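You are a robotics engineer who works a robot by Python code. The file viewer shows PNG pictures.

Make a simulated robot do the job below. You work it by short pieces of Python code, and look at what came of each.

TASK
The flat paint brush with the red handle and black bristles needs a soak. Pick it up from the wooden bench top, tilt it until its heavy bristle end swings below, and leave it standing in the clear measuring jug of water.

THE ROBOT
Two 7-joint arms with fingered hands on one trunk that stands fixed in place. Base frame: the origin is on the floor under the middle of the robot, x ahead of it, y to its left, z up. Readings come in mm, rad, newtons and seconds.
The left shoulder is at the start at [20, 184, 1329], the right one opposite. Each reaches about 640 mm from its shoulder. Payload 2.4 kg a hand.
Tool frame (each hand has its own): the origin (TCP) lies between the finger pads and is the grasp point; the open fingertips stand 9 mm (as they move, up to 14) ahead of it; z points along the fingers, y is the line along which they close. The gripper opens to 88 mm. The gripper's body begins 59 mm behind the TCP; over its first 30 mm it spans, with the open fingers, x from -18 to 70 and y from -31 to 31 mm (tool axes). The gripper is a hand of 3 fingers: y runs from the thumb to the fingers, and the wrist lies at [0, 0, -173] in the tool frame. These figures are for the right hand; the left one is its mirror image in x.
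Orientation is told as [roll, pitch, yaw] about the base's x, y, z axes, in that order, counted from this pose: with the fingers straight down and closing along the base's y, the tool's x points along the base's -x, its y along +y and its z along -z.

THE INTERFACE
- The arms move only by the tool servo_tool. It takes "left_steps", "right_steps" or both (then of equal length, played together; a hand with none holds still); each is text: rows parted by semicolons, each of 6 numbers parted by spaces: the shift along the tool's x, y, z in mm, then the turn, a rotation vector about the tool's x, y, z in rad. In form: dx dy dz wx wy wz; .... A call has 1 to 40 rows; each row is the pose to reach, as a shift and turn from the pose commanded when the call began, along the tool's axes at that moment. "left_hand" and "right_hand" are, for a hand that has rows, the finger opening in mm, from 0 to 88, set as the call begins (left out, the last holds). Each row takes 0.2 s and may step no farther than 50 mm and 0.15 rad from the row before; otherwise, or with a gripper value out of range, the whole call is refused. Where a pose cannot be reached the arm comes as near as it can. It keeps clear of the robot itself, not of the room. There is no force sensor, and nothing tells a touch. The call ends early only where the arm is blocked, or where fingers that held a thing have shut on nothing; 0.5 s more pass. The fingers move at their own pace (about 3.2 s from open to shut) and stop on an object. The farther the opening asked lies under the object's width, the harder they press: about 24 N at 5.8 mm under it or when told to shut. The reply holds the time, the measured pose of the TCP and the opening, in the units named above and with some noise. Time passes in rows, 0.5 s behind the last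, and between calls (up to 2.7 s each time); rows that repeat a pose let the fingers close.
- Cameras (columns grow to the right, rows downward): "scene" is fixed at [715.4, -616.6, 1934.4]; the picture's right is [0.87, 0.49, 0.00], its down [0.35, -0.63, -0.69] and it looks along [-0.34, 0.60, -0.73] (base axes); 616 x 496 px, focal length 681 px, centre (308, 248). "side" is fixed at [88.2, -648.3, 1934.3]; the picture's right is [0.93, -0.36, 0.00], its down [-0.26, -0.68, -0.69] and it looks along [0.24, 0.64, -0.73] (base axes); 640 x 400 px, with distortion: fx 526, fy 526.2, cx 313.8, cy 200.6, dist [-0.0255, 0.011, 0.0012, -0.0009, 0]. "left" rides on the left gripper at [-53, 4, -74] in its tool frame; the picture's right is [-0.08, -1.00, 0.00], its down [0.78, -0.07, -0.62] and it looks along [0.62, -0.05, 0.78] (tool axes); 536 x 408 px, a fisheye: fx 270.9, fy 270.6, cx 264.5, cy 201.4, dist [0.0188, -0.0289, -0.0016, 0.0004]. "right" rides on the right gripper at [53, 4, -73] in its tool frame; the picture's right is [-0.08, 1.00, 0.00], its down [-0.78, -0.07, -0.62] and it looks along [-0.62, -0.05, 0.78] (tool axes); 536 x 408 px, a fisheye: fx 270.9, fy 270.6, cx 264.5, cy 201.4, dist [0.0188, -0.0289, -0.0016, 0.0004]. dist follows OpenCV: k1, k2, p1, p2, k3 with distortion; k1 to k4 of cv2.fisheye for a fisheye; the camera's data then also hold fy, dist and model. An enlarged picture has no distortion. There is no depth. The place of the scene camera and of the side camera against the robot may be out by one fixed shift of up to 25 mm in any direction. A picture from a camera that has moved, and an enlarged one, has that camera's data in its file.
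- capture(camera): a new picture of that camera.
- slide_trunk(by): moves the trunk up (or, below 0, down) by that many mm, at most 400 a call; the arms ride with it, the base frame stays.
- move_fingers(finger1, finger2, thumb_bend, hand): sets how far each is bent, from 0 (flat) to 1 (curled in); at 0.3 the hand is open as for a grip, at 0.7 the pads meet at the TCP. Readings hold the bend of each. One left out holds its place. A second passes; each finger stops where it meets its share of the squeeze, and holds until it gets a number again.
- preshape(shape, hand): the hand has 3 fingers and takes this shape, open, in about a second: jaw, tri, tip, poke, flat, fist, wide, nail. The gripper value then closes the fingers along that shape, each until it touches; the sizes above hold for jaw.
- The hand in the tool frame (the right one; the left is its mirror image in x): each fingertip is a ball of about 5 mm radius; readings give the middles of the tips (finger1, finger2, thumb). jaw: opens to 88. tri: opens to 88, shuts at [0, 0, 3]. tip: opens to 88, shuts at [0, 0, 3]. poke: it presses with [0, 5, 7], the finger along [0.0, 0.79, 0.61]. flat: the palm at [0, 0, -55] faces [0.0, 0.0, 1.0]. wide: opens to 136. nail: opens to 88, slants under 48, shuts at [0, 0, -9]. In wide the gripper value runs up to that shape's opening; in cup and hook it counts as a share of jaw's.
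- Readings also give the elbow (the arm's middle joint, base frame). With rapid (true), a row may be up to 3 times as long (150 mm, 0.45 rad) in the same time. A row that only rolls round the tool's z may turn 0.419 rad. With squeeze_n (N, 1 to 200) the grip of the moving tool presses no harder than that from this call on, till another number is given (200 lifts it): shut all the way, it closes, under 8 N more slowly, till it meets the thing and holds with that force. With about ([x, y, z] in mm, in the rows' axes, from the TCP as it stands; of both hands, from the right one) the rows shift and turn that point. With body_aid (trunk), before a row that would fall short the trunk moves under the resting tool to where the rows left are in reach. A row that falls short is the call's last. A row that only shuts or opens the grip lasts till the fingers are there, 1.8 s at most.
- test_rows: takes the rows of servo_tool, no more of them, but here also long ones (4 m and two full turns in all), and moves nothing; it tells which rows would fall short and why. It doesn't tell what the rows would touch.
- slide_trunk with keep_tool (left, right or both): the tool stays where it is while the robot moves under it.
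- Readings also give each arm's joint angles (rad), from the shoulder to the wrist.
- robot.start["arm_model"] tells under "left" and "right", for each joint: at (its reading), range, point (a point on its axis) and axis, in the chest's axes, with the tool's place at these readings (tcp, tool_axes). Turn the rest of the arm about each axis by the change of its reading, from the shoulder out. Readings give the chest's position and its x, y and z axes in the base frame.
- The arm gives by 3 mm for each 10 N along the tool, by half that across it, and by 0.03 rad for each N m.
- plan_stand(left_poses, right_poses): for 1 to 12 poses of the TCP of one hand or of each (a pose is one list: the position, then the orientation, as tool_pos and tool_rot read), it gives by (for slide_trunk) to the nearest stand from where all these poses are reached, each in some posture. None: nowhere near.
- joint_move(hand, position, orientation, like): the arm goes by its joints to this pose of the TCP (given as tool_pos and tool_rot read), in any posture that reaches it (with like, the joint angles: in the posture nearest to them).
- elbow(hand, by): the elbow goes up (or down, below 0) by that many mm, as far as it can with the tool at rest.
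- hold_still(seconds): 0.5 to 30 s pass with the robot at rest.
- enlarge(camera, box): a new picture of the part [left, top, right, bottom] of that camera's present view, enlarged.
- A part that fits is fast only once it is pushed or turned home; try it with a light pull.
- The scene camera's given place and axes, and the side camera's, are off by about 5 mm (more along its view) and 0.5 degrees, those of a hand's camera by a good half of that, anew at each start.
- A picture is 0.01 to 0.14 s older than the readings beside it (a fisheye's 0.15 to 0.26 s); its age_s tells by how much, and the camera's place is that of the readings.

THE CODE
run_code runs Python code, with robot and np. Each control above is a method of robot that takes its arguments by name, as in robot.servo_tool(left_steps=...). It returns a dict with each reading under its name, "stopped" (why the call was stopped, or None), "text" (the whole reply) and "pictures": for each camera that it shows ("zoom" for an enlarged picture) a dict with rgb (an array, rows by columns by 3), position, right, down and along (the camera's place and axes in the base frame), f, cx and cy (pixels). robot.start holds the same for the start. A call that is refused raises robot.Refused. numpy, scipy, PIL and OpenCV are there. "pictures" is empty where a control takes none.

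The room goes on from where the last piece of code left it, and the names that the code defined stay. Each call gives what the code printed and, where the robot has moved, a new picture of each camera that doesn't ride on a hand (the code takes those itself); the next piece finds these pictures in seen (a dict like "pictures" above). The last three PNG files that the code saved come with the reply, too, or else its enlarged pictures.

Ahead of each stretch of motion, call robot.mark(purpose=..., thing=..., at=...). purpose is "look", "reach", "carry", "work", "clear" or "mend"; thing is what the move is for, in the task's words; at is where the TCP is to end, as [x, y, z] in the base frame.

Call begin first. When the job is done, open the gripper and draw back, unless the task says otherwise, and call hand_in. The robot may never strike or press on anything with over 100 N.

Request:
begin()

```text
The code runs in /workdir/runs/start0.
time: 0.0
left_tool_pos: [360.2, 226.7, 1277.4]
left_tool_rot: [0.001, 0.001, 0.0]
left_opening: 87.9
left_shape: jaw
left_bend: [0.3, 0.3, 0.3]
left_fingertips: [[-7.6, 49.1, 3.2], [8.6, 49.9, 2.6], [-0.2, -49.7, 2.9]]
left_joint angles: [2.651, -0.028, -0.206, 1.567, 0.136, -1.101, 1.339]
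left_elbow: [155.2, 183.7, 1528.7]
right_tool_pos: [324.3, -26.8, 1227.2]
right_tool_rot: [0.001, -0.001, 0.001]
right_opening: 88.2
right_shape: jaw
right_bend: [0.3, 0.3, 0.3]
right_fingertips: [[7.3, 48.6, 3.4], [-7.7, 49.0, 3.8], [-0.3, -50.2, 2.8]]
right_joint angles: [2.417, 0.054, 0.759, 1.656, -0.604, -1.03, -0.635]
right_elbow: [191.4, -176.9, 1495.7]
trunk travel left (down, up): [-542.0, 288.0]
chest position: [0.2, 0.3, 1328.3]
chest axes: [[1.0, 0.0, -0.0003], [0.0, 1.0, 0.0], [0.0003, 0.0, 1.0]]
at 0 s; pictures: scene, side
```

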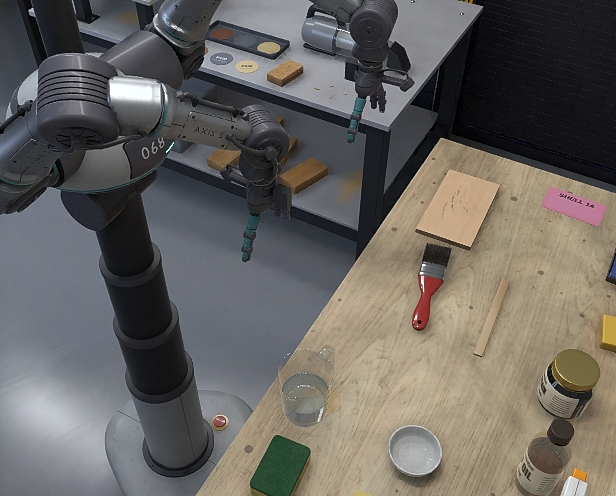

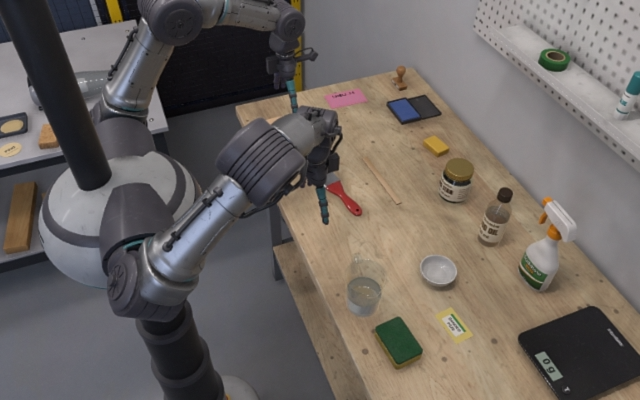

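```python
import numpy as np, cv2, os
from PIL import Image
print(robot.start.keys())
print(robot.start['arm_model'])
for k,p in robot.start['pictures'].items():
    print(k,{a:b for a,b in p.items() if a!='rgb'})
z1=robot.enlarge(camera='scene',box=[380,230,490,340])
z2=robot.enlarge(camera='scene',box=[255,330,365,440])
z3=robot.enlarge(camera='side',box=[315,230,415,330])
print(z1['text'])
for z in (z1,z2,z3):
    print({a:b for a,b in z['pictures']['zoom'].items() if a!='rgb'}, z['pictures']['zoom']['rgb'].shape)
```

```text
dict_keys(['stopped', 'text', 'time', 'left_tool_pos', 'left_tool_rot', 'left_opening', 'left_shape', 'left_bend', 'left_fingertips', 'left_joint angles', 'left_elbow', 'right_tool_pos', 'right_tool_rot', 'right_opening', 'right_shape', 'right_bend', 'right_fingertips', 'right_joint angles', 'right_elbow', 'trunk travel left (down, up)', 'chest position', 'chest axes', 'pictures', 'arm_model'])
{'left': {'at': [2.65081, -0.02862, -0.20665, 1.56696, 0.13666, -1.10113, 1.33884], 'range': [[-1.15192, 2.96706], [-0.40143, 2.56563], [-2.56563, 2.56563], [0.03491, 2.51327], [-2.86234, 2.86234], [-2.00713, 2.00713], [-3.00197, 3.00197]], 'point': [[19.6, 123.1, 0.2], [19.6, 184.3, 0.2], [53.4, 182.2, 63.5], [155.0, 182.8, 199.2], [228.5, 196.5, 190.4], [358.8, 227.3, 122.5], [358.9, 227.3, 67.5]], 'axis': [[0.0, -1.0, 0.0], [-0.8821, 0.0, 0.471], [-0.4708, 0.0287, -0.8817], [-0.1678, 0.9783, 0.1214], [-0.8679, -0.2051, 0.4524], [0.2299, -0.9732, 0.0], [-0.0002, 0.0, 1.0]], 'slides': [False, False, False, False, False, False, False], 'tcp': [358.9, 227.3, -50.6], 'tool_axes': [[-1.0, 0.0, -0.0002], [0.0, 1.0, 0.0], [0.0002, 0.0, -1.0]]}, 'right': {'at': [2.41711, 0.05411, 0.75957, 1.65579, -0.60406, -1.0294, -0.636], 'range': [[-1.15192, 2.96706], [-0.40143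, 2.56563], [-2.56563, 2.56563], [0.03491, 2.51327], [-2.86234, 2.86234], [-2.00713, 2.00713], [-3.00197, 3.00197]], 'point': [[19.6, -123.2, 0.2], [19.6, -184.4, 0.2], [67.1, -188.3, 53.9], [192.8, -179.3, 167.3], [247.3, -130.5, 149.4], [323.8, -26.9, 72.2], [323.9, -26.9, 17.2]], 'axis': [[0.0, -1.0, 0.0], [0.749, 0.0, -0.6626], [0.6616, -0.0542, 0.7479], [-0.4898, 0.724, 0.4857], [0.5096, 0.6898, -0.5144], [0.8049, -0.5934, 0.0017], [0.002, 0.0, -1.0]], 'slides': [False, False, False, False, False, False, False], 'tcp': [324.2, -26.9, -100.9], 'tool_axes': [[-1.0, -0.0007, -0.002], [-0.0007, 1.0, 0.0], [0.002, 0.0, -1.0]]}}
scene {'position': array([ 715.4, -616.6, 1934.4]), 'right': array([0.8734, 0.487 , 0.    ]), 'down': array([ 0.3533, -0.6337, -0.6882]), 'along': array([-0.3351,  0.601 , -0.7256]), 'f': 681.4, 'cx': 308.0, 'cy': 248.0, 'age_s': 0.09}
right {'position': array([ 271.5,  -23.6, 1301.4]), 'right': array([ 8.520e-02,  9.964e-01, -7.000e-04]), 'down': array([ 0.7806, -0.0663,  0.6214]), 'along': array([ 0.6191, -0.0534, -0.7835]), 'f': 270.9, 'cx': 264.5, 'cy': 201.4, 'fy': 270.6, 'dist': array([ 0.0188, -0.0289, -0.0016,  0.0004]), 'model': 'fisheye', 'age_s': 0.175}
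left {'position': array([ 412.5,  232. , 1350.7]), 'right': array([ 8.350e-02, -9.965e-01, -5.000e-04]), 'down': array([-0.7806, -0.0657,  0.6216]), 'along': array([-0.6195, -0.0515, -0.7833]), 'f': 270.9, 'cx': 264.5, 'cy': 201.4, 'fy': 270.6, 'dist': array([ 0.0188, -0.0289, -0.0016,  0.0004]), 'model': 'fisheye', 'age_s': 0.175}
side {'position': array([  88.2, -648.3, 1934.3]), 'right': array([ 0.9345, -0.3561,  0.    ]), 'down': array([-0.2589, -0.6793, -0.6867]), 'along': array([ 0.2445,  0.6416, -0.727 ]), 'f': 526.0, 'cx': 313.8, 'cy': 200.6, 'fy': 526.2, 'dist': array([-0.0255,  0.011 ,  0.0012, -0.0009,  0.    ]), 'model': 'radial', 'age_s': 0.055}
4.51 times; it has an f, cx and cy of its own
{'position': array([ 715.4, -616.6, 1934.4]), 'right': array([0.8734, 0.487 , 0.    ]), 'down': array([ 0.3533, -0.6337, -0.6882]), 'along': array([-0.3351,  0.601 , -0.7256]), 'f': 3072.4, 'cx': -264.7, 'cy': 81.2, 'age_s': 0.09} (496, 616, 3)
{'position': array([ 715.4, -616.6, 1934.4]), 'right': array([0.8734, 0.487 , 0.    ]), 'down': array([ 0.3533, -0.6337, -0.6882]), 'along': array([-0.3351,  0.601 , -0.7256]), 'f': 3072.4, 'cx': 299.0, 'cy': -369.7, 'age_s': 0.09} (496, 616, 3)
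{'position': array([  88.2, -648.3, 1934.3]), 'right': array([ 0.9345, -0.3561,  0.    ]), 'down': array([-0.2589, -0.6793, -0.6867]), 'along': array([ 0.2445,  0.6416, -0.727 ]), 'f': 2082.7, 'cx': 116.7, 'cy': -116.3, 'age_s': 0.055} (397, 640, 3)
at 0 s; pictures: 002_zoom.png, 003_zoom.png, 004_zoom.png
```

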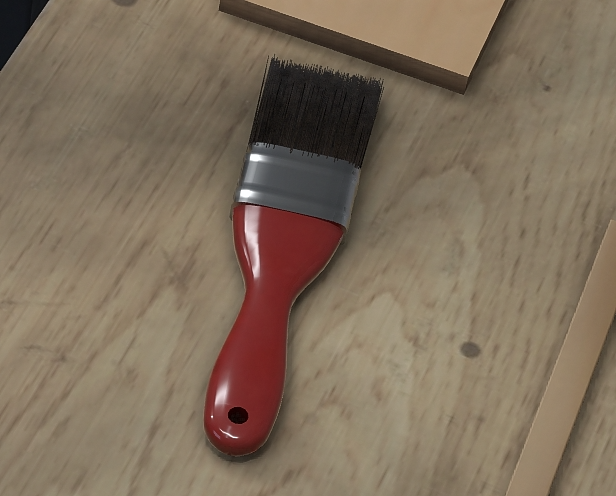

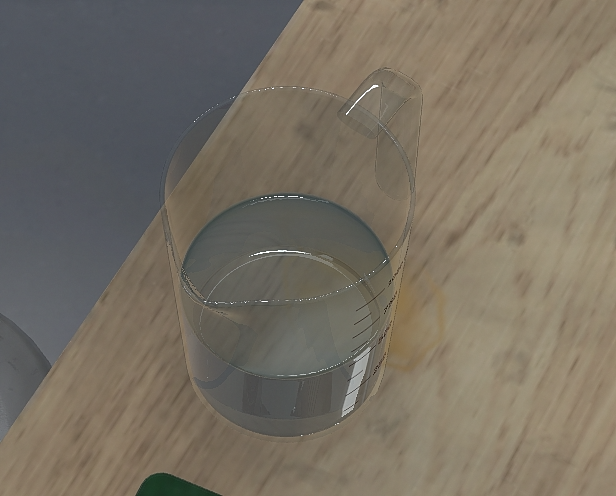

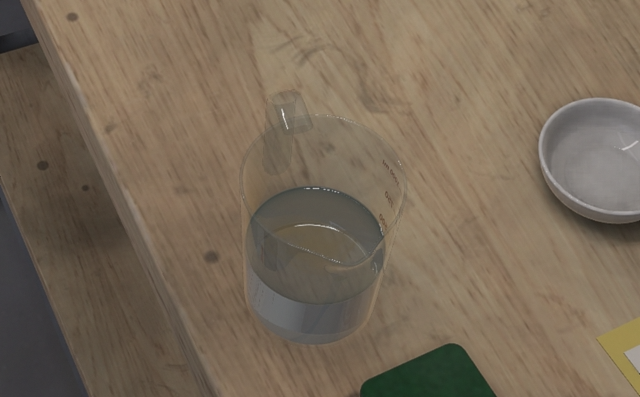

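```python
Z={'sb':z1['pictures']['zoom'],'sj':z2['pictures']['zoom'],'dj':z3['pictures']['zoom']}
z4=robot.enlarge(camera='side',box=[305,150,415,230]); Z['db']=z4['pictures']['zoom']
r0=robot.capture(camera='right')['pictures']['right']
l0=robot.capture(camera='left')['pictures']['left']
def save(p,name,s=1):
    im=p['rgb'] if isinstance(p,dict) else p
    im=np.ascontiguousarray(im).astype(np.uint8)
    if s!=1: im=cv2.resize(im,None,fx=s,fy=s,interpolation=cv2.INTER_CUBIC)
    Image.fromarray(im).save(name)
save(Z['db'],'db.png',1);save(r0,'r0.png',2);save(l0,'l0.png',2)
```

```text
at 0 s; pictures: db.png, r0.png, l0.png
```

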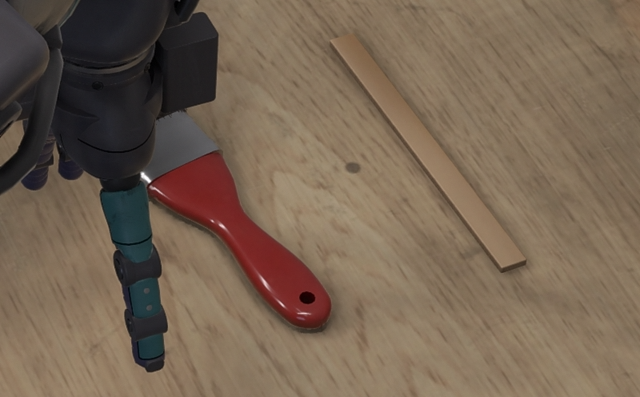

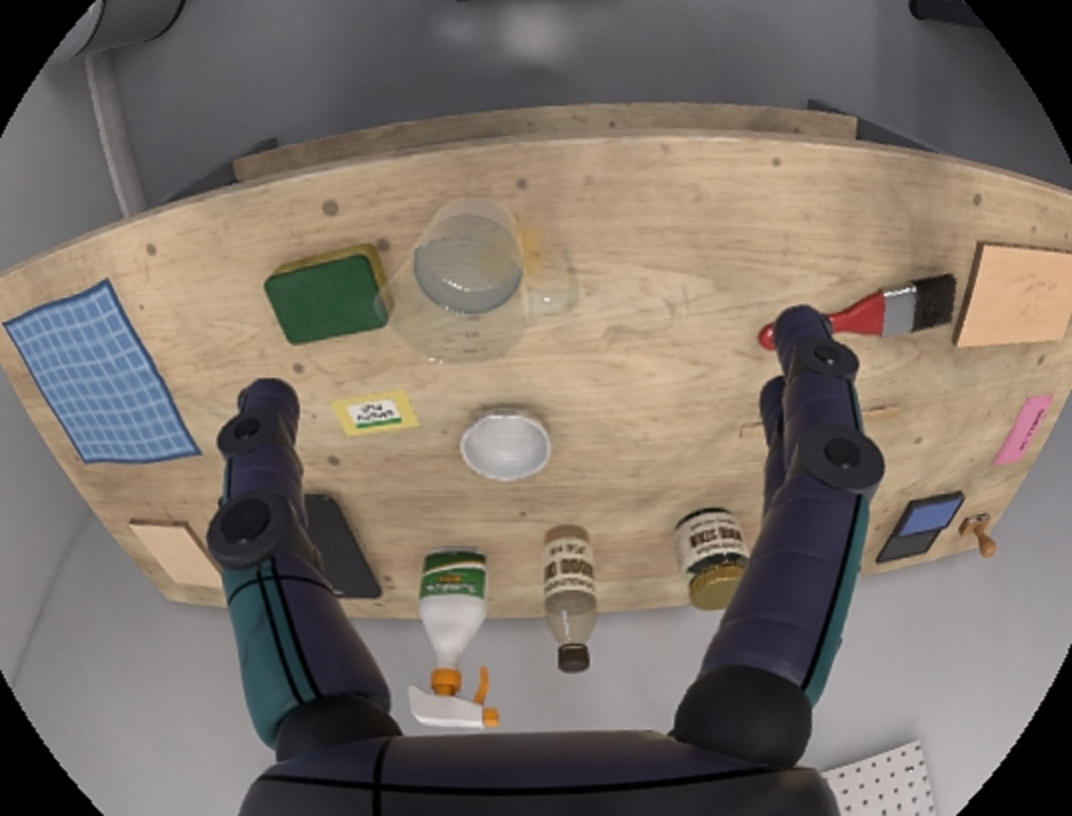

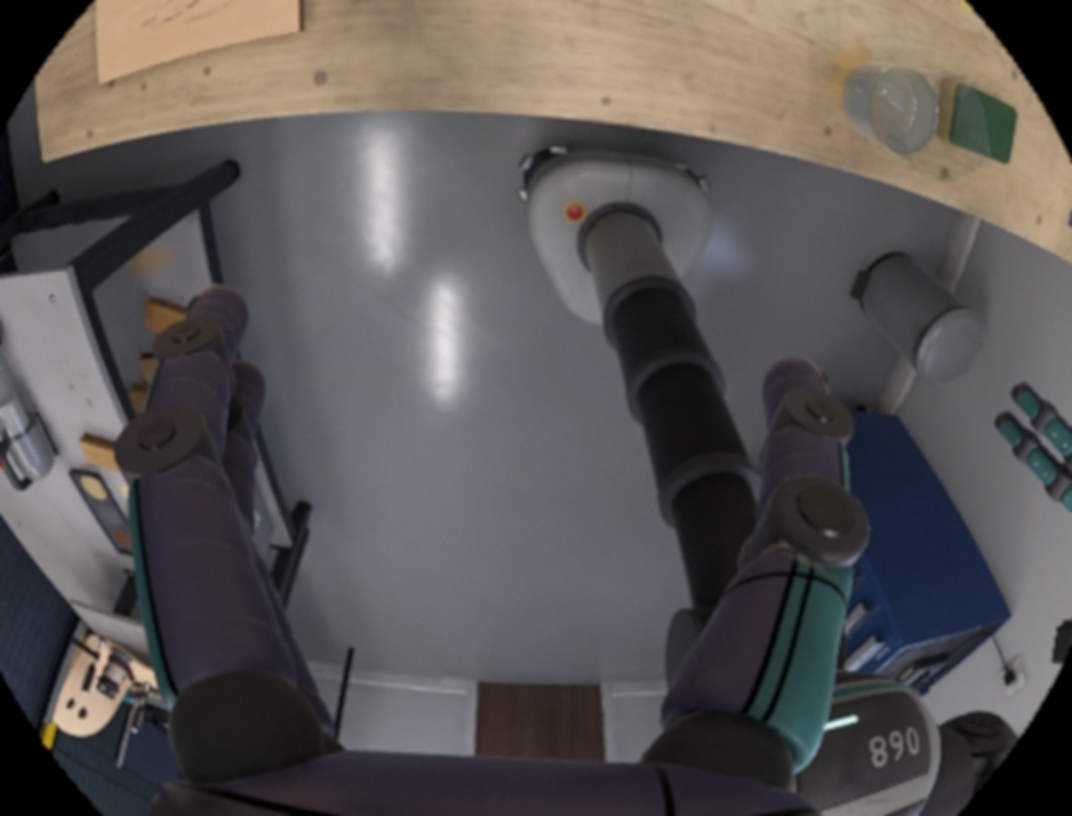

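```python
from scipy.spatial.transform import Rotation as Rot
from scipy.optimize import least_squares
def axes(p): return np.array([p['right'],p['down'],p['along']],float)
def ray(p,u,v):
    K=np.array([[p['f'],0,p['cx']],[0,p.get('fy',p['f']),p['cy']],[0,0,1.]])
    pt=np.array([[[u,v]]],float)
    m=p.get('model')
    if m=='fisheye':
        x=(u-p['cx'])/p['f'];y=(v-p['cy'])/p['fy'];rd=np.hypot(x,y);k=p['dist'];th=rd
        for _ in range(50):
            f=th*(1+k[0]*th**2+k[1]*th**4+k[2]*th**6+k[3]*th**8)-rd
            df=1+3*k[0]*th**2+5*k[1]*th**4+7*k[2]*th**6+9*k[3]*th**8
            th-=f/df
        d=np.array([np.sin(th)*x/max(rd,1e-9),np.sin(th)*y/max(rd,1e-9),np.cos(th)])
    elif m=='radial':
        q=cv2.undistortPoints(pt,K,np.array(p['dist'],float))[0,0]; d=np.array([q[0],q[1],1])
    else: d=np.array([(u-p['cx'])/p['f'],(v-p['cy'])/p.get('fy',p['f']),1])
    d=axes(p).T@d
    return np.array(p['position'],float),d/np.linalg.norm(d)
def proj(p,X):
    X=np.atleast_2d(np.array(X,float)); c=(X-p['position'])@axes(p).T
    m=p.get('model')
    if m=='fisheye':
        r=np.hypot(c[:,0],c[:,1]);th=np.arctan2(r,c[:,2]);k=p['dist']
        rd=th*(1+k[0]*th**2+k[1]*th**4+k[2]*th**6+k[3]*th**8)
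        x=rd*c[:,0]/np.maximum(r,1e-9);y=rd*c[:,1]/np.maximum(r,1e-9)
    else:
        x=c[:,0]/c[:,2];y=c[:,1]/c[:,2]
        if m=='radial':
            k1,k2,p1,p2,k3=p['dist'];r2=x*x+y*y;s=1+k1*r2+k2*r2**2+k3*r2**3
            x,y=x*s+2*p1*x*y+p2*(r2+2*x*x),y*s+p1*(r2+2*y*y)+2*p2*x*y
    return np.stack([p['f']*x+p['cx'],p.get('fy',p['f'])*y+p['cy']],1)
def tri(*obs):
    A=np.zeros((3,3));b=np.zeros(3);R=[ray(*o) for o in obs]
    for o,d in R:
        M=np.eye(3)-np.outer(d,d);A+=M;b+=M@o
    X=np.linalg.solve(A,b)
    return X,[round(float(np.linalg.norm(np.cross(X-o,d))),1) for o,d in R]
def onz(p,u,v,z):
    o,d=ray(p,u,v);return o+d*(z-o[2])/d[2]
np.set_printoptions(precision=3,suppress=True,linewidth=150)
S=robot.start['pictures']['scene'];D=robot.start['pictures']['side']
print('hole',tri((Z['sb'],238,414),(Z['db'],307,297)))
print('knot',tri((Z['sb'],470,350),(Z['db'],352.5,168)))
print('fer R',tri((Z['sb'],346,227),(Z['db'],218,151)))
print('fer L',tri((Z['sb'],236,203),(Z['db'],149,184)))
print('knot2',tri((Z['dj'],211,257),(r0,382/2,245/2),(l0,827/2,132/2)))
print('knot2',tri((Z['dj'],211,257),(r0,331/2,207/2),(l0,945/2,173/2)))
print('knot2',tri((r0,382/2,245/2),(l0,945/2,173/2)))
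print('knot2',tri((r0,331/2,207/2),(l0,945/2,173/2)))
print('knot2',tri((r0,521/2,184/2),(l0,827/2,132/2)))
print('knot3',tri((r0,776/2,161/2),(l0,606/2,101/2)))
save(S,'S.png',2);save(D,'D.png',2)
```

```text
hole (array([520.255, 162.689, 925.604]), [6.1, 6.1])
knot (array([590.224, 254.863, 909.773]), [6.3, 6.3])
fer R (array([520.846, 283.915, 920.932]), [6.0, 6.0])
fer L (array([474.311, 270.364, 924.463]), [6.0, 6.0])
knot2 (array([381.666, -73.765, 939.752]), [18.7, 65.9, 55.0])
knot2 (array([ 362.756, -115.601, 1003.935]), [20.8, 31.9, 32.2])
knot2 (array([ 390.524, -130.771,  964.951]), [4.0, 4.0])
knot2 (array([ 382.172, -193.588,  892.391]), [1.2, 1.2])
knot2 (array([381.674, -38.897, 891.835]), [1.1, 1.1])
knot3 (array([367.318, 165.125, 890.893]), [0.9, 0.9])
at 0 s; pictures: S.png, D.png
```

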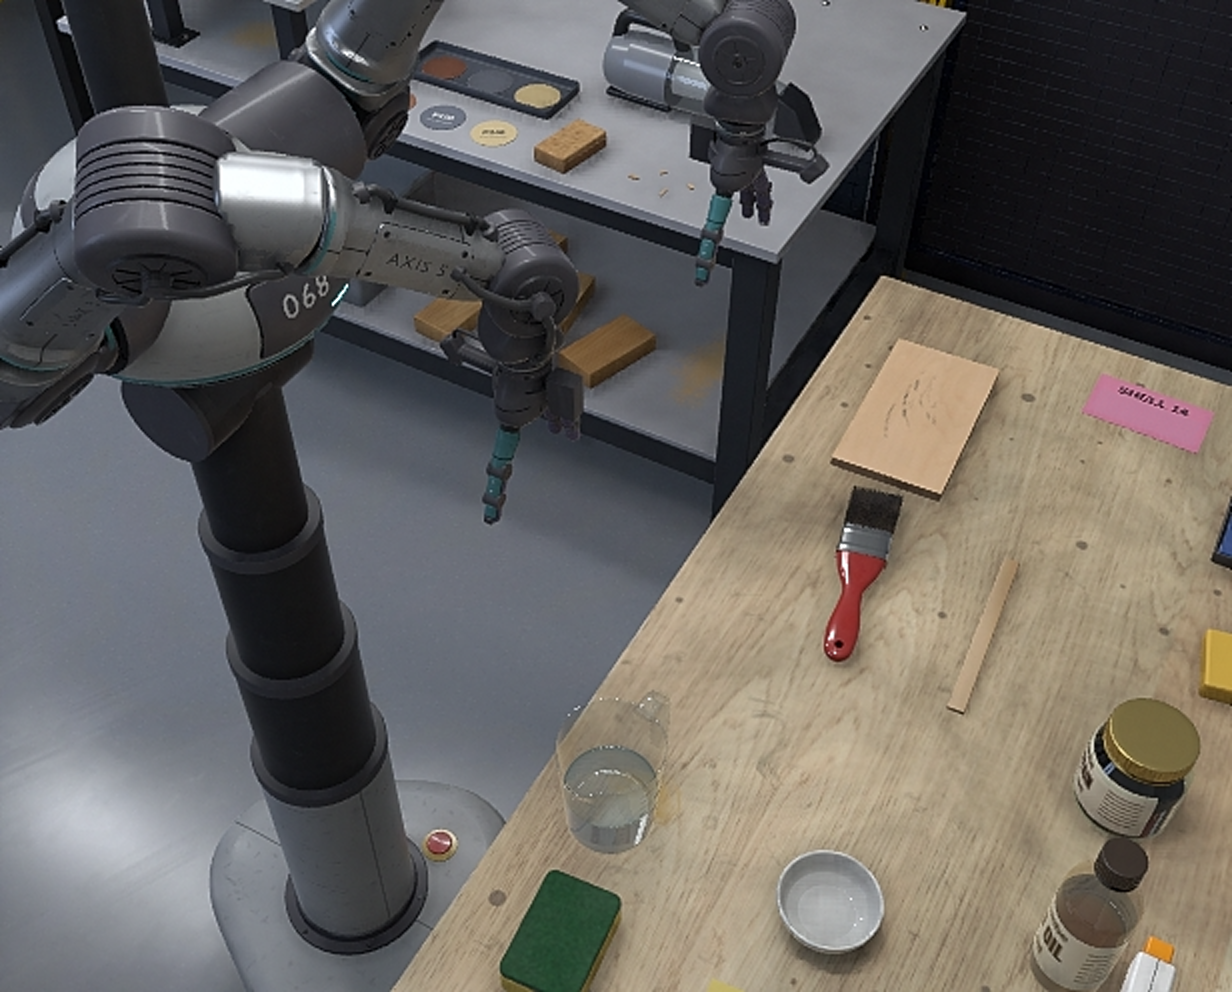

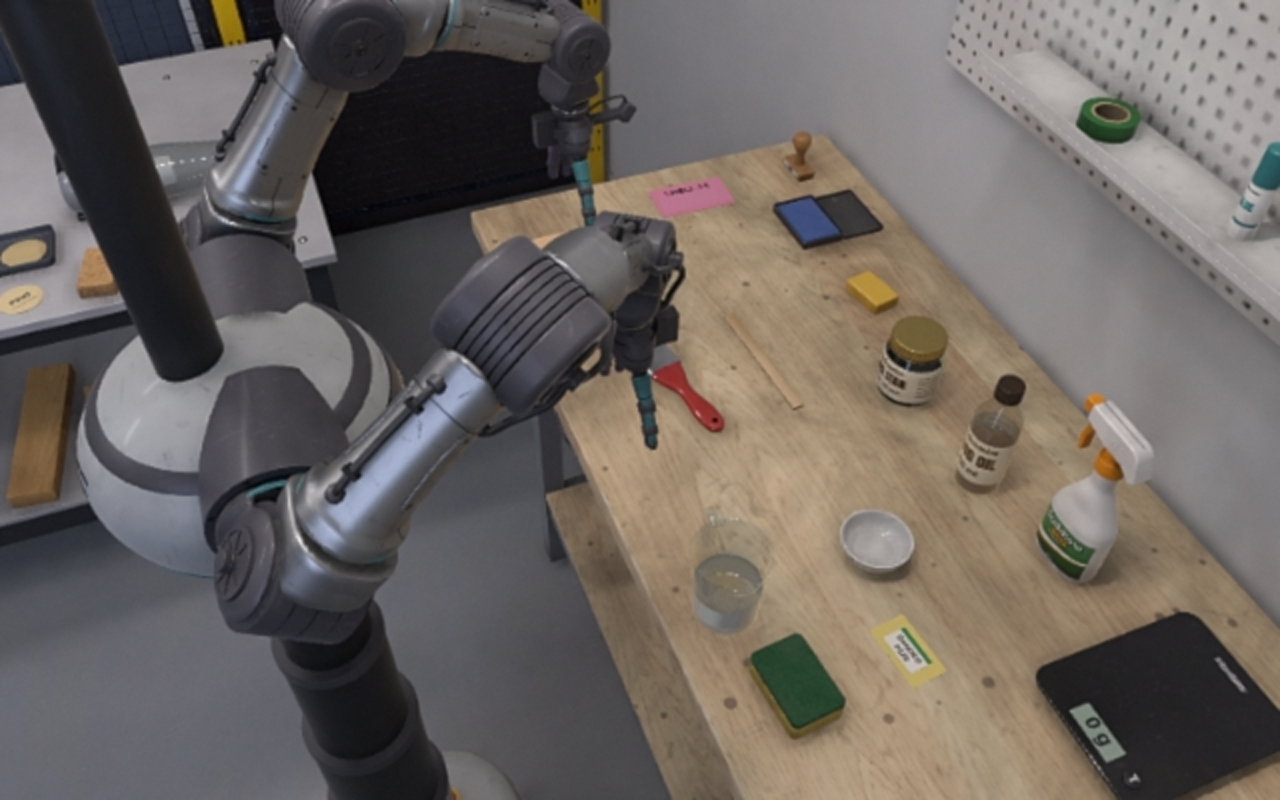

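```python
def ortho(p,z,x0=300,x1=900,y0=-400,y1=650,s=1.0):
    # image: columns = -y, rows = -x
    ys=np.arange(y1,y0,-1/s);xs=np.arange(x1,x0,-1/s)
    Y,X=np.meshgrid(ys,xs)
    uv=proj(p,np.stack([X.ravel(),Y.ravel(),np.full(X.size,z)],1)).reshape(X.shape+(2,)).astype(np.float32)
    return cv2.remap(np.ascontiguousarray(p['rgb']).astype(np.uint8),uv[...,0],uv[...,1],cv2.INTER_CUBIC)
save(np.vstack([ortho(S,905),ortho(D,905)]),'o1.png')
save(np.vstack([ortho(r0,891),ortho(l0,891)]),'o2.png')
```

```text
at 0 s; pictures: o1.png, o2.png
```

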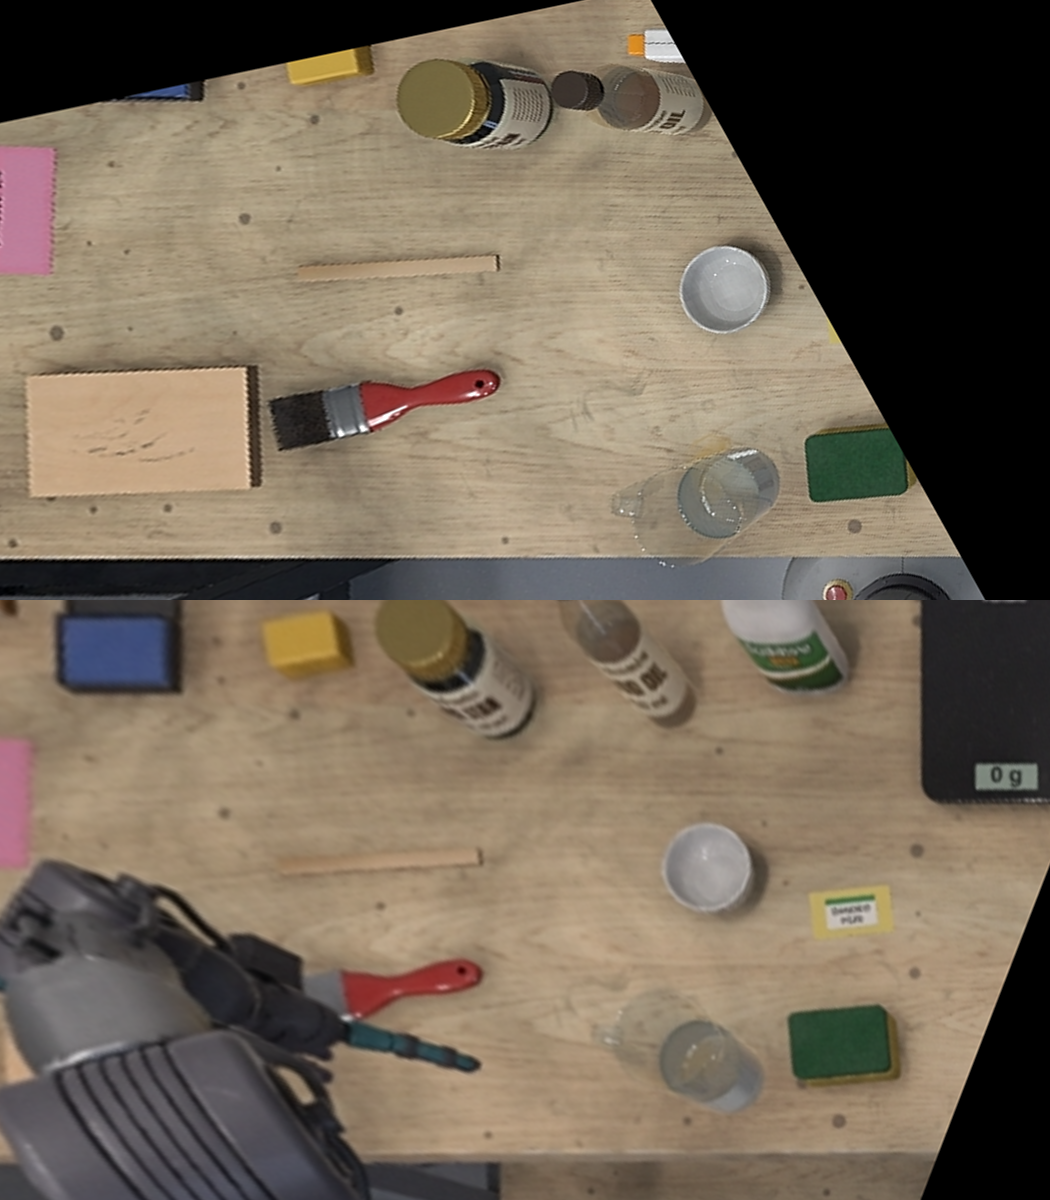

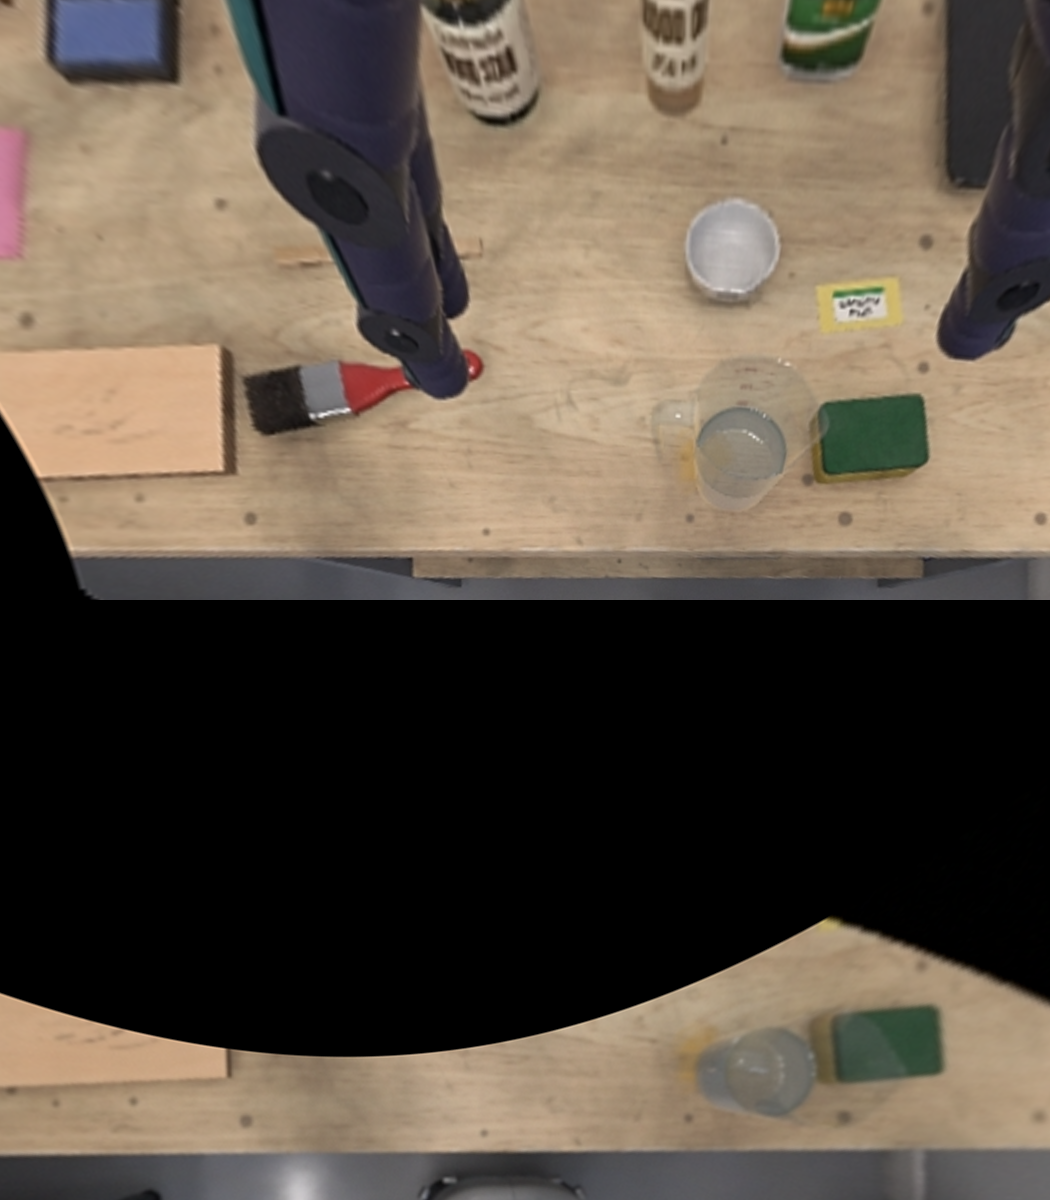

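```python
kn={'S':(S,905,dict(A=(854,526),B=(505,540),C=(276,527),D=(167,508),E=(93,509),F=(56,333),G=(245,218),H=(399,311),I=(314,119),J=(241,86))),
'D':(D,905,dict(A=(839,521),B=(488,535),G=(225,213),H=(380,305),I=(295,115),L=(917,250),M=(915,372),N=(719,150),O=(687,521))),
'r0':(r0,891,dict(A=(845,519),B=(486,532),C=(250,518),D=(139,497),F=(26,319),G=(220,204),L=(926,242),N=(724,139),O=(690,518),P=(1040,519),J=(218,70))),
'l0':(l0,891,dict(A=(844,517),B=(485,533),C=(246,521),D=(133,501),E=(56,503),O=(689,518),P=(1039,516),M=(921,366)))}
def cent(im,c,r,R=9):
    g=im.astype(float).mean(2)
    for _ in range(3):
        ci,ri=int(round(c)),int(round(r))
        w=g[ri-R:ri+R+1,ci-R:ci+R+1]
        bg=np.percentile(w,75);d=np.clip(bg-w-(bg-w.min())*0.45,0,None)
        yy,xx=np.mgrid[-R:R+1,-R:R+1]
        c=ci+(d*xx).sum()/d.sum();r=ri+(d*yy).sum()/d.sum()
    return c,r
OBS=[]
for cn,(p,z,pts) in kn.items():
    im=ortho(p,z)
    for n,(c,r) in pts.items():
        c2,r2=cent(im,c,r)
        if np.hypot(c2-c,r2-r)>2.5: print('moved',cn,n,c2-c,r2-r); c2,r2=c,r
        OBS.append((cn,n,proj(p,[900-r2,650-c2,z])[0]))
CAM={'S':S,'D':D,'r0':r0,'l0':l0}
def adj(p,t,w):
    q=dict(p);R=Rot.from_rotvec(w).as_matrix()
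    q['position']=np.array(p['position'])+t
    for k in('right','down','along'): q[k]=R@np.array(p[k])
    return q
names=sorted({o[1] for o in OBS})
x0=np.zeros(3+24+1+2*len(names));x0[27]=891
for i,n in enumerate(names):
    o=[o for o in OBS if o[1]==n][-1];x0[28+2*i:30+2*i]=onz(CAM[o[0]],*o[2],891)[:2]
def cams(x):
    return {cn:adj(CAM[cn],x[3+6*i:6+6*i]+(x[:3] if i<2 else 0),x[6+6*i:9+6*i]) for i,cn in enumerate(['S','D','r0','l0'])}
def res(x):
    C=cams(x);r=list(x[:3]/14)
    for i in range(4):
        r+=list(x[3+6*i:6+6*i]/(4 if i<2 else 2))+list(x[6+6*i:9+6*i]/(0.006 if i<2 else 0.0035))
    for cn,n,uv in OBS:
        i=names.index(n);r+=list((proj(C[cn],[*x[28+2*i:30+2*i],x[27]])[0]-uv)/0.3)
    return np.array(r)
sol=least_squares(res,x0,x_scale='jac');x=sol.x
cov=np.linalg.inv(sol.jac.T@sol.jac)
print(x[:3],x[3:27].reshape(4,6),x[27],np.sqrt(cov[27,27]),np.abs(sol.fun[27:]).max(),sol.cost)
KN={n:x[28+2*i:30+2*i] for i,n in enumerate(names)};print(KN)
XB=x.copy()
def fS(p): return adj(p,XB[3:6]+XB[:3],XB[6:9])
def fD(p): return adj(p,XB[9:12]+XB[:3],XB[12:15])
C=cams(XB)
sb,sj,db,dj=fS(Z['sb']),fS(Z['sj']),fD(Z['db']),fD(Z['dj'])
print('hole',tri((sb,238,414),(db,307,297)))
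print('knot',tri((sb,470,350),(db,352.5,168)))
print('fer R',tri((sb,346,227),(db,218,151)))
print('fer L',tri((sb,236,203),(db,149,184)))
print(proj(db,[324.6,-77,1224.4]),proj(C['S'],[324.6,-77,1224.4])*2,proj(C['S'],[360.4,177,1274.4])*2)
```

```text
moved l0 M 9.316380636992335 -15.978252654134621
[ 1.621 -0.989  0.347] [[ 2.366  3.367 -2.202  0.009 -0.005 -0.003]
 [-2.234 -3.447  2.231  0.     0.    -0.001]
 [ 0.008  1.423  1.26   0.003 -0.003  0.003]
 [-0.041 -1.403 -1.267 -0.002  0.    -0.003]] 897.9893022070945 3.4793578602213886 0.6574869732735541 7.5479594494239635
{'A': array([ 381.918, -189.166]), 'B': array([367.822, 165.104]), 'C': array([380.742, 398.72 ]), 'D': array([400.397, 509.384]), 'E': array([399.278, 585.562]), 'F': array([577.289, 623.217]), 'G': array([693.379, 430.727]), 'H': array([599.524, 273.57 ]), 'I': array([793.374, 359.831]), 'J': array([827.819, 434.675]), 'L': array([ 655.053, -268.334]), 'M': array([ 530.843, -265.721]), 'N': array([755.618, -68.796]), 'O': array([382.027, -36.063]), 'P': array([ 382.143, -381.147])}
hole (array([529.186, 179.931, 911.484]), [0.6, 0.6])
knot (array([600.49 , 273.421, 896.151]), [0.6, 0.6])
fer R (array([530.079, 303.616, 906.888]), [0.7, 0.7])
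fer L (array([482.748, 290.279, 909.92 ]), [0.7, 0.7])
[[134.065 352.305]] [[487.747 513.205]] [[696.647 281.195]]
at 0 s; pictures: none, as the robot has not moved
```

```python
a=robot.enlarge(camera='scene',box=[215,185,315,268])['pictures']['zoom']
b=robot.enlarge(camera='scene',box=[325,65,425,148])['pictures']['zoom']
c=robot.enlarge(camera='side',box=[240,50,350,120])['pictures']['zoom']
Z.update(sr=a,sl=b,dl=c)
R0=np.diag([-1.,1,-1])
def Rtool(rpy): return Rot.from_euler('xyz',rpy).as_matrix()@R0
def rpy(R): return Rot.from_matrix(R@R0.T).as_euler('xyz')
def tips(r,h): return np.array(r[h+'_tool_pos'])+np.array(r[h+'_fingertips'])@Rtool(r[h+'_tool_rot']).T
def draw(p,pts,s=1,col=(255,255,0),rad=2,im=None):
    if im is None:
        im=np.ascontiguousarray(p['rgb']).astype(np.uint8)
        im=cv2.resize(im,None,fx=s,fy=s,interpolation=cv2.INTER_CUBIC)
    for u,v in proj(p,pts): cv2.circle(im,(int(round((u+.5)*s-.5)),int(round((v+.5)*s-.5))),rad,col,-1)
    return im
T=np.vstack([tips(robot.start,'left'),tips(robot.start,'right')])
save(draw(fS(a),T,2),'a.png');save(draw(fS(b),T,2),'b.png');save(draw(fD(c),T,2),'c.png')
```

```text
at 0 s; pictures: a.png, b.png, c.png
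```

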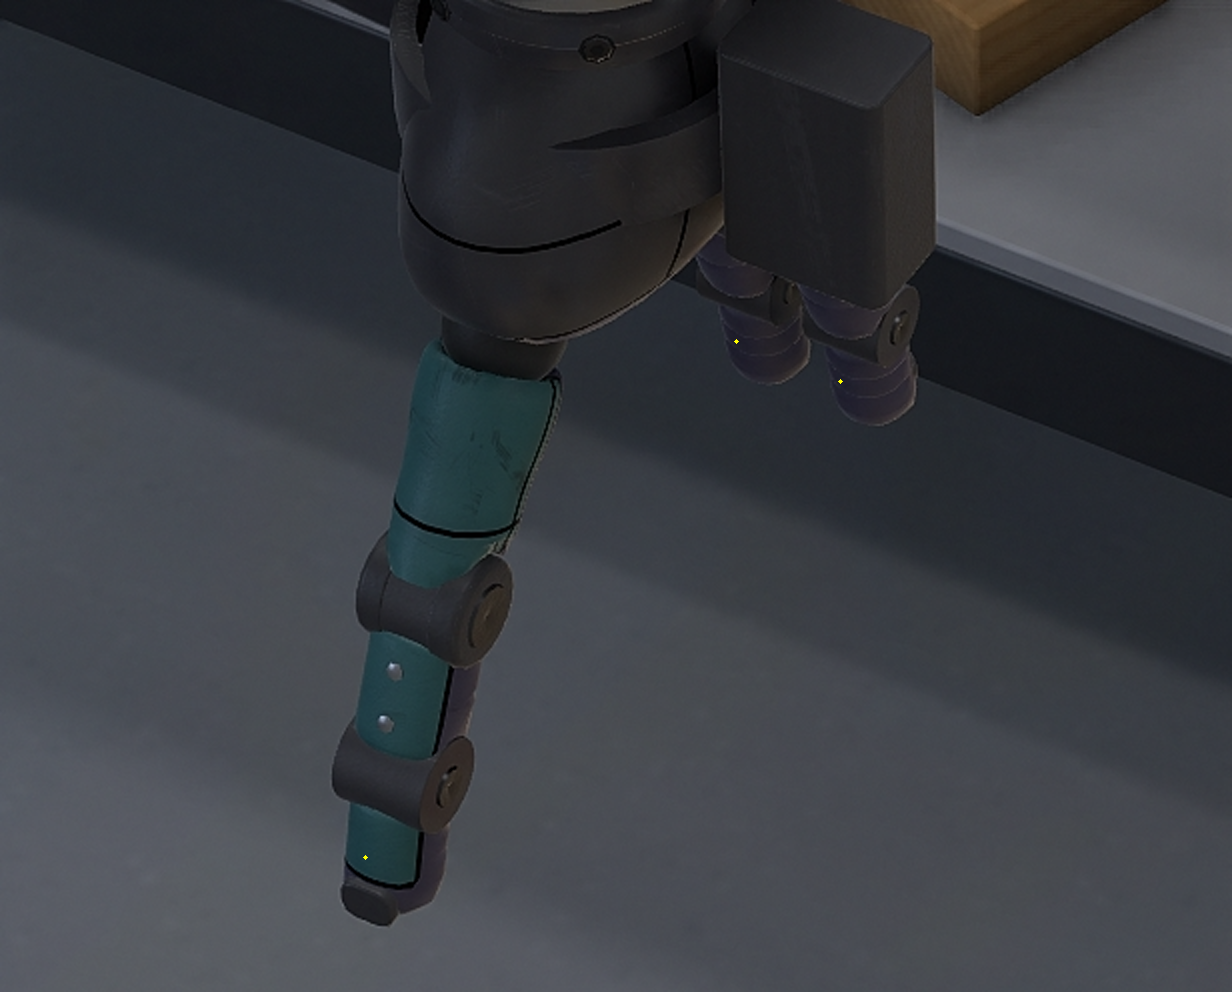

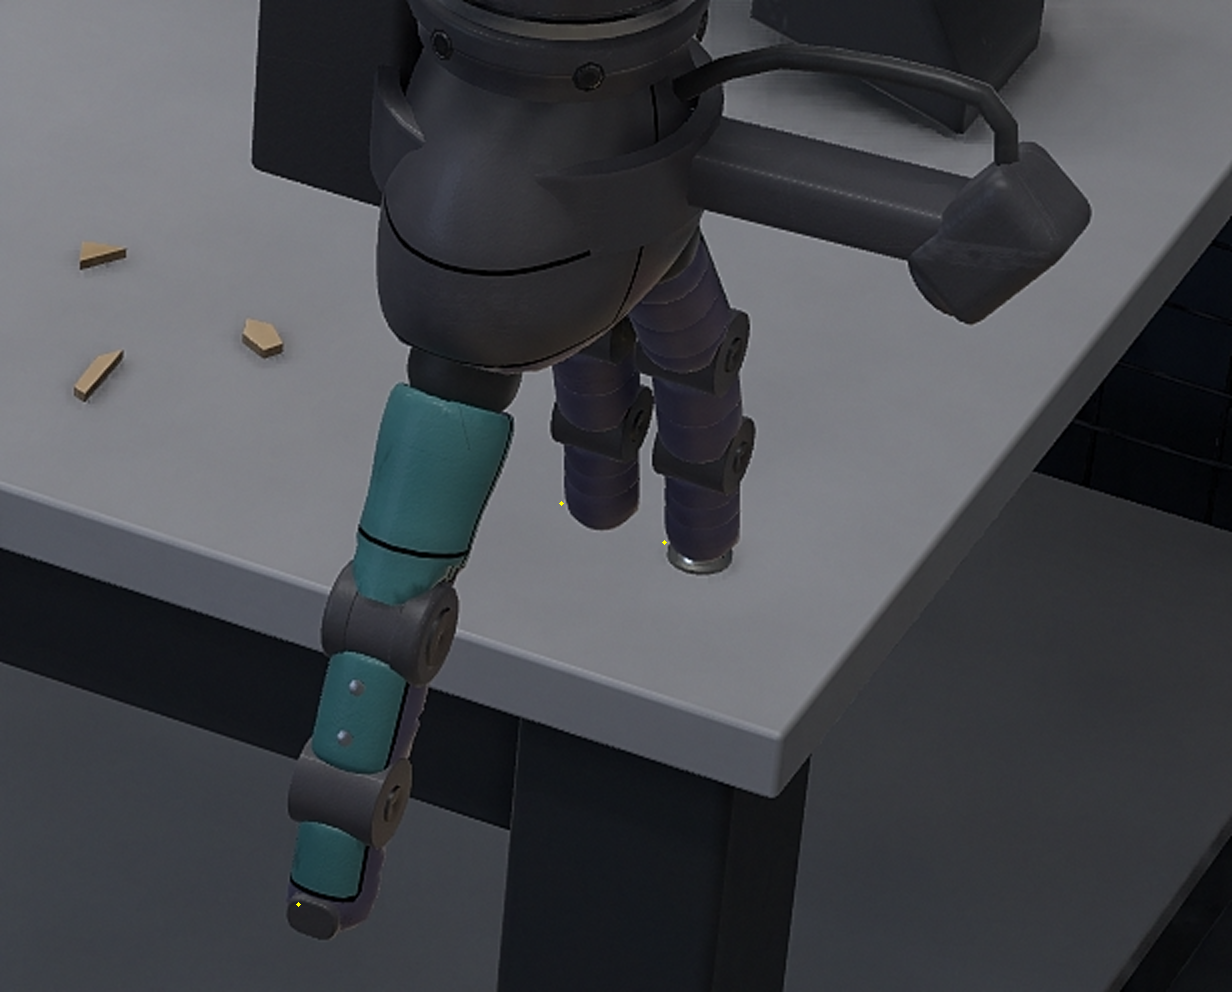

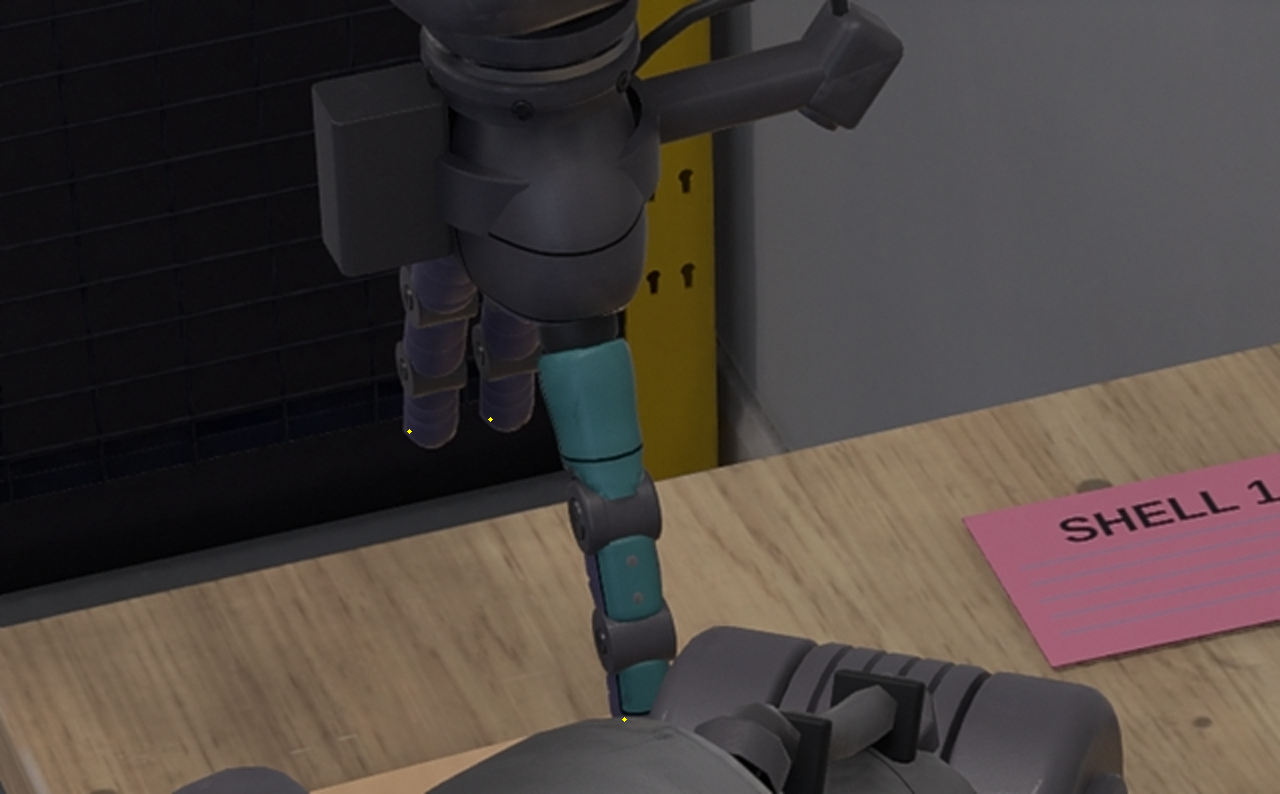

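```python
nomL=np.array([[-8,49.3,3],[8,49.3,3],[0,-50,3.]]);nomR=nomL*[-1,1,1]
TL=np.array(robot.start['left_tool_pos'])+nomL@R0.T;TR=np.array(robot.start['right_tool_pos'])+nomR@R0.T
h=lambda u,v:np.array([u,v])/2-0.25
FIX=[('S',a,TR[0],h(768,346)),('S',a,TR[1],h(875,387)),('S',a,TR[2],h(398,872)),('S',b,TL[1],h(601,494)),('S',b,TL[0],h(702,530)),('S',b,TL[2],h(337,890)),
('D',c,TL[1],h(431,420)),('D',c,TL[0],h(506,405)),('D',Z['db'],TR[2],np.array([148,353.]))]
def res2(x):
    r=list(res(x))
    for cn,p,X,uv in FIX:
        i=0 if cn=='S' else 1
        q=adj(p,x[3+6*i:6+6*i]+x[:3],x[6+6*i:9+6*i])
        r+=list((proj(q,X)[0]-uv)/p['f']*1000/1.0)
    return np.array(r)
sol=least_squares(res2,XB,x_scale='jac');XB=x=sol.x
cov=np.linalg.inv(sol.jac.T@sol.jac)
print(x[:3],x[3:27].reshape(4,6),x[27],np.sqrt(cov[27,27]),sol.fun[-18:],sol.cost)
KN={n:x[28+2*i:30+2*i] for i,n in enumerate(names)};print(KN)
C=cams(XB);ZT=x[27]
sb,sj,db,dj=fS(Z['sb']),fS(Z['sj']),fD(Z['db']),fD(Z['dj'])
print('hole',tri((sb,238,414),(db,307,297)))
print('knot',tri((sb,470,350),(db,352.5,168)))
print('fer R',tri((sb,346,227),(db,218,151)))
print('fer L',tri((sb,236,203),(db,149,184)))
save(sj,'sj.png',2);save(dj,'dj.png',2);save(sb,'sb.png',2)
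```

```text
[-5.897  5.375 -6.752] [[-1.101  1.784 -3.514  0.01  -0.006 -0.005]
 [ 0.619 -1.346  2.963 -0.001 -0.002 -0.003]
 [-2.683  1.647  1.091  0.003 -0.002  0.002]
 [-2.63  -3.422 -2.314 -0.003  0.003 -0.004]] 901.6726490271825 1.737091000731238 [-0.439 -0.754  0.017 -0.463 -0.737 -0.394 -0.147  0.764  0.412  0.43  -0.473  1.266 -0.176  0.123  0.55  -0.252 -0.719 -0.344] 15.706201035312443
{'A': array([ 377.376, -187.45 ]), 'B': array([364.031, 163.278]), 'C': array([377.225, 394.496]), 'D': array([396.859, 503.915]), 'E': array([395.915, 579.227]), 'F': array([572.057, 616.385]), 'G': array([686.543, 425.56 ]), 'H': array([593.352, 270.104]), 'I': array([785.365, 355.282]), 'J': array([819.536, 429.323]), 'L': array([ 647.75 , -266.108]), 'M': array([ 524.732, -263.249]), 'N': array([747.609, -68.749]), 'O': array([377.791, -35.87 ]), 'P': array([ 377.459, -377.732])}
hole (array([523.555, 177.446, 915.172]), [0.6, 0.6])
knot (array([594.294, 269.758, 900.12 ]), [0.5, 0.5])
fer R (array([524.693, 299.902, 910.495]), [0.7, 0.7])
fer L (array([477.837, 286.856, 913.371]), [0.6, 0.6])
at 0 s; pictures: sj.png, dj.png, sb.png
```

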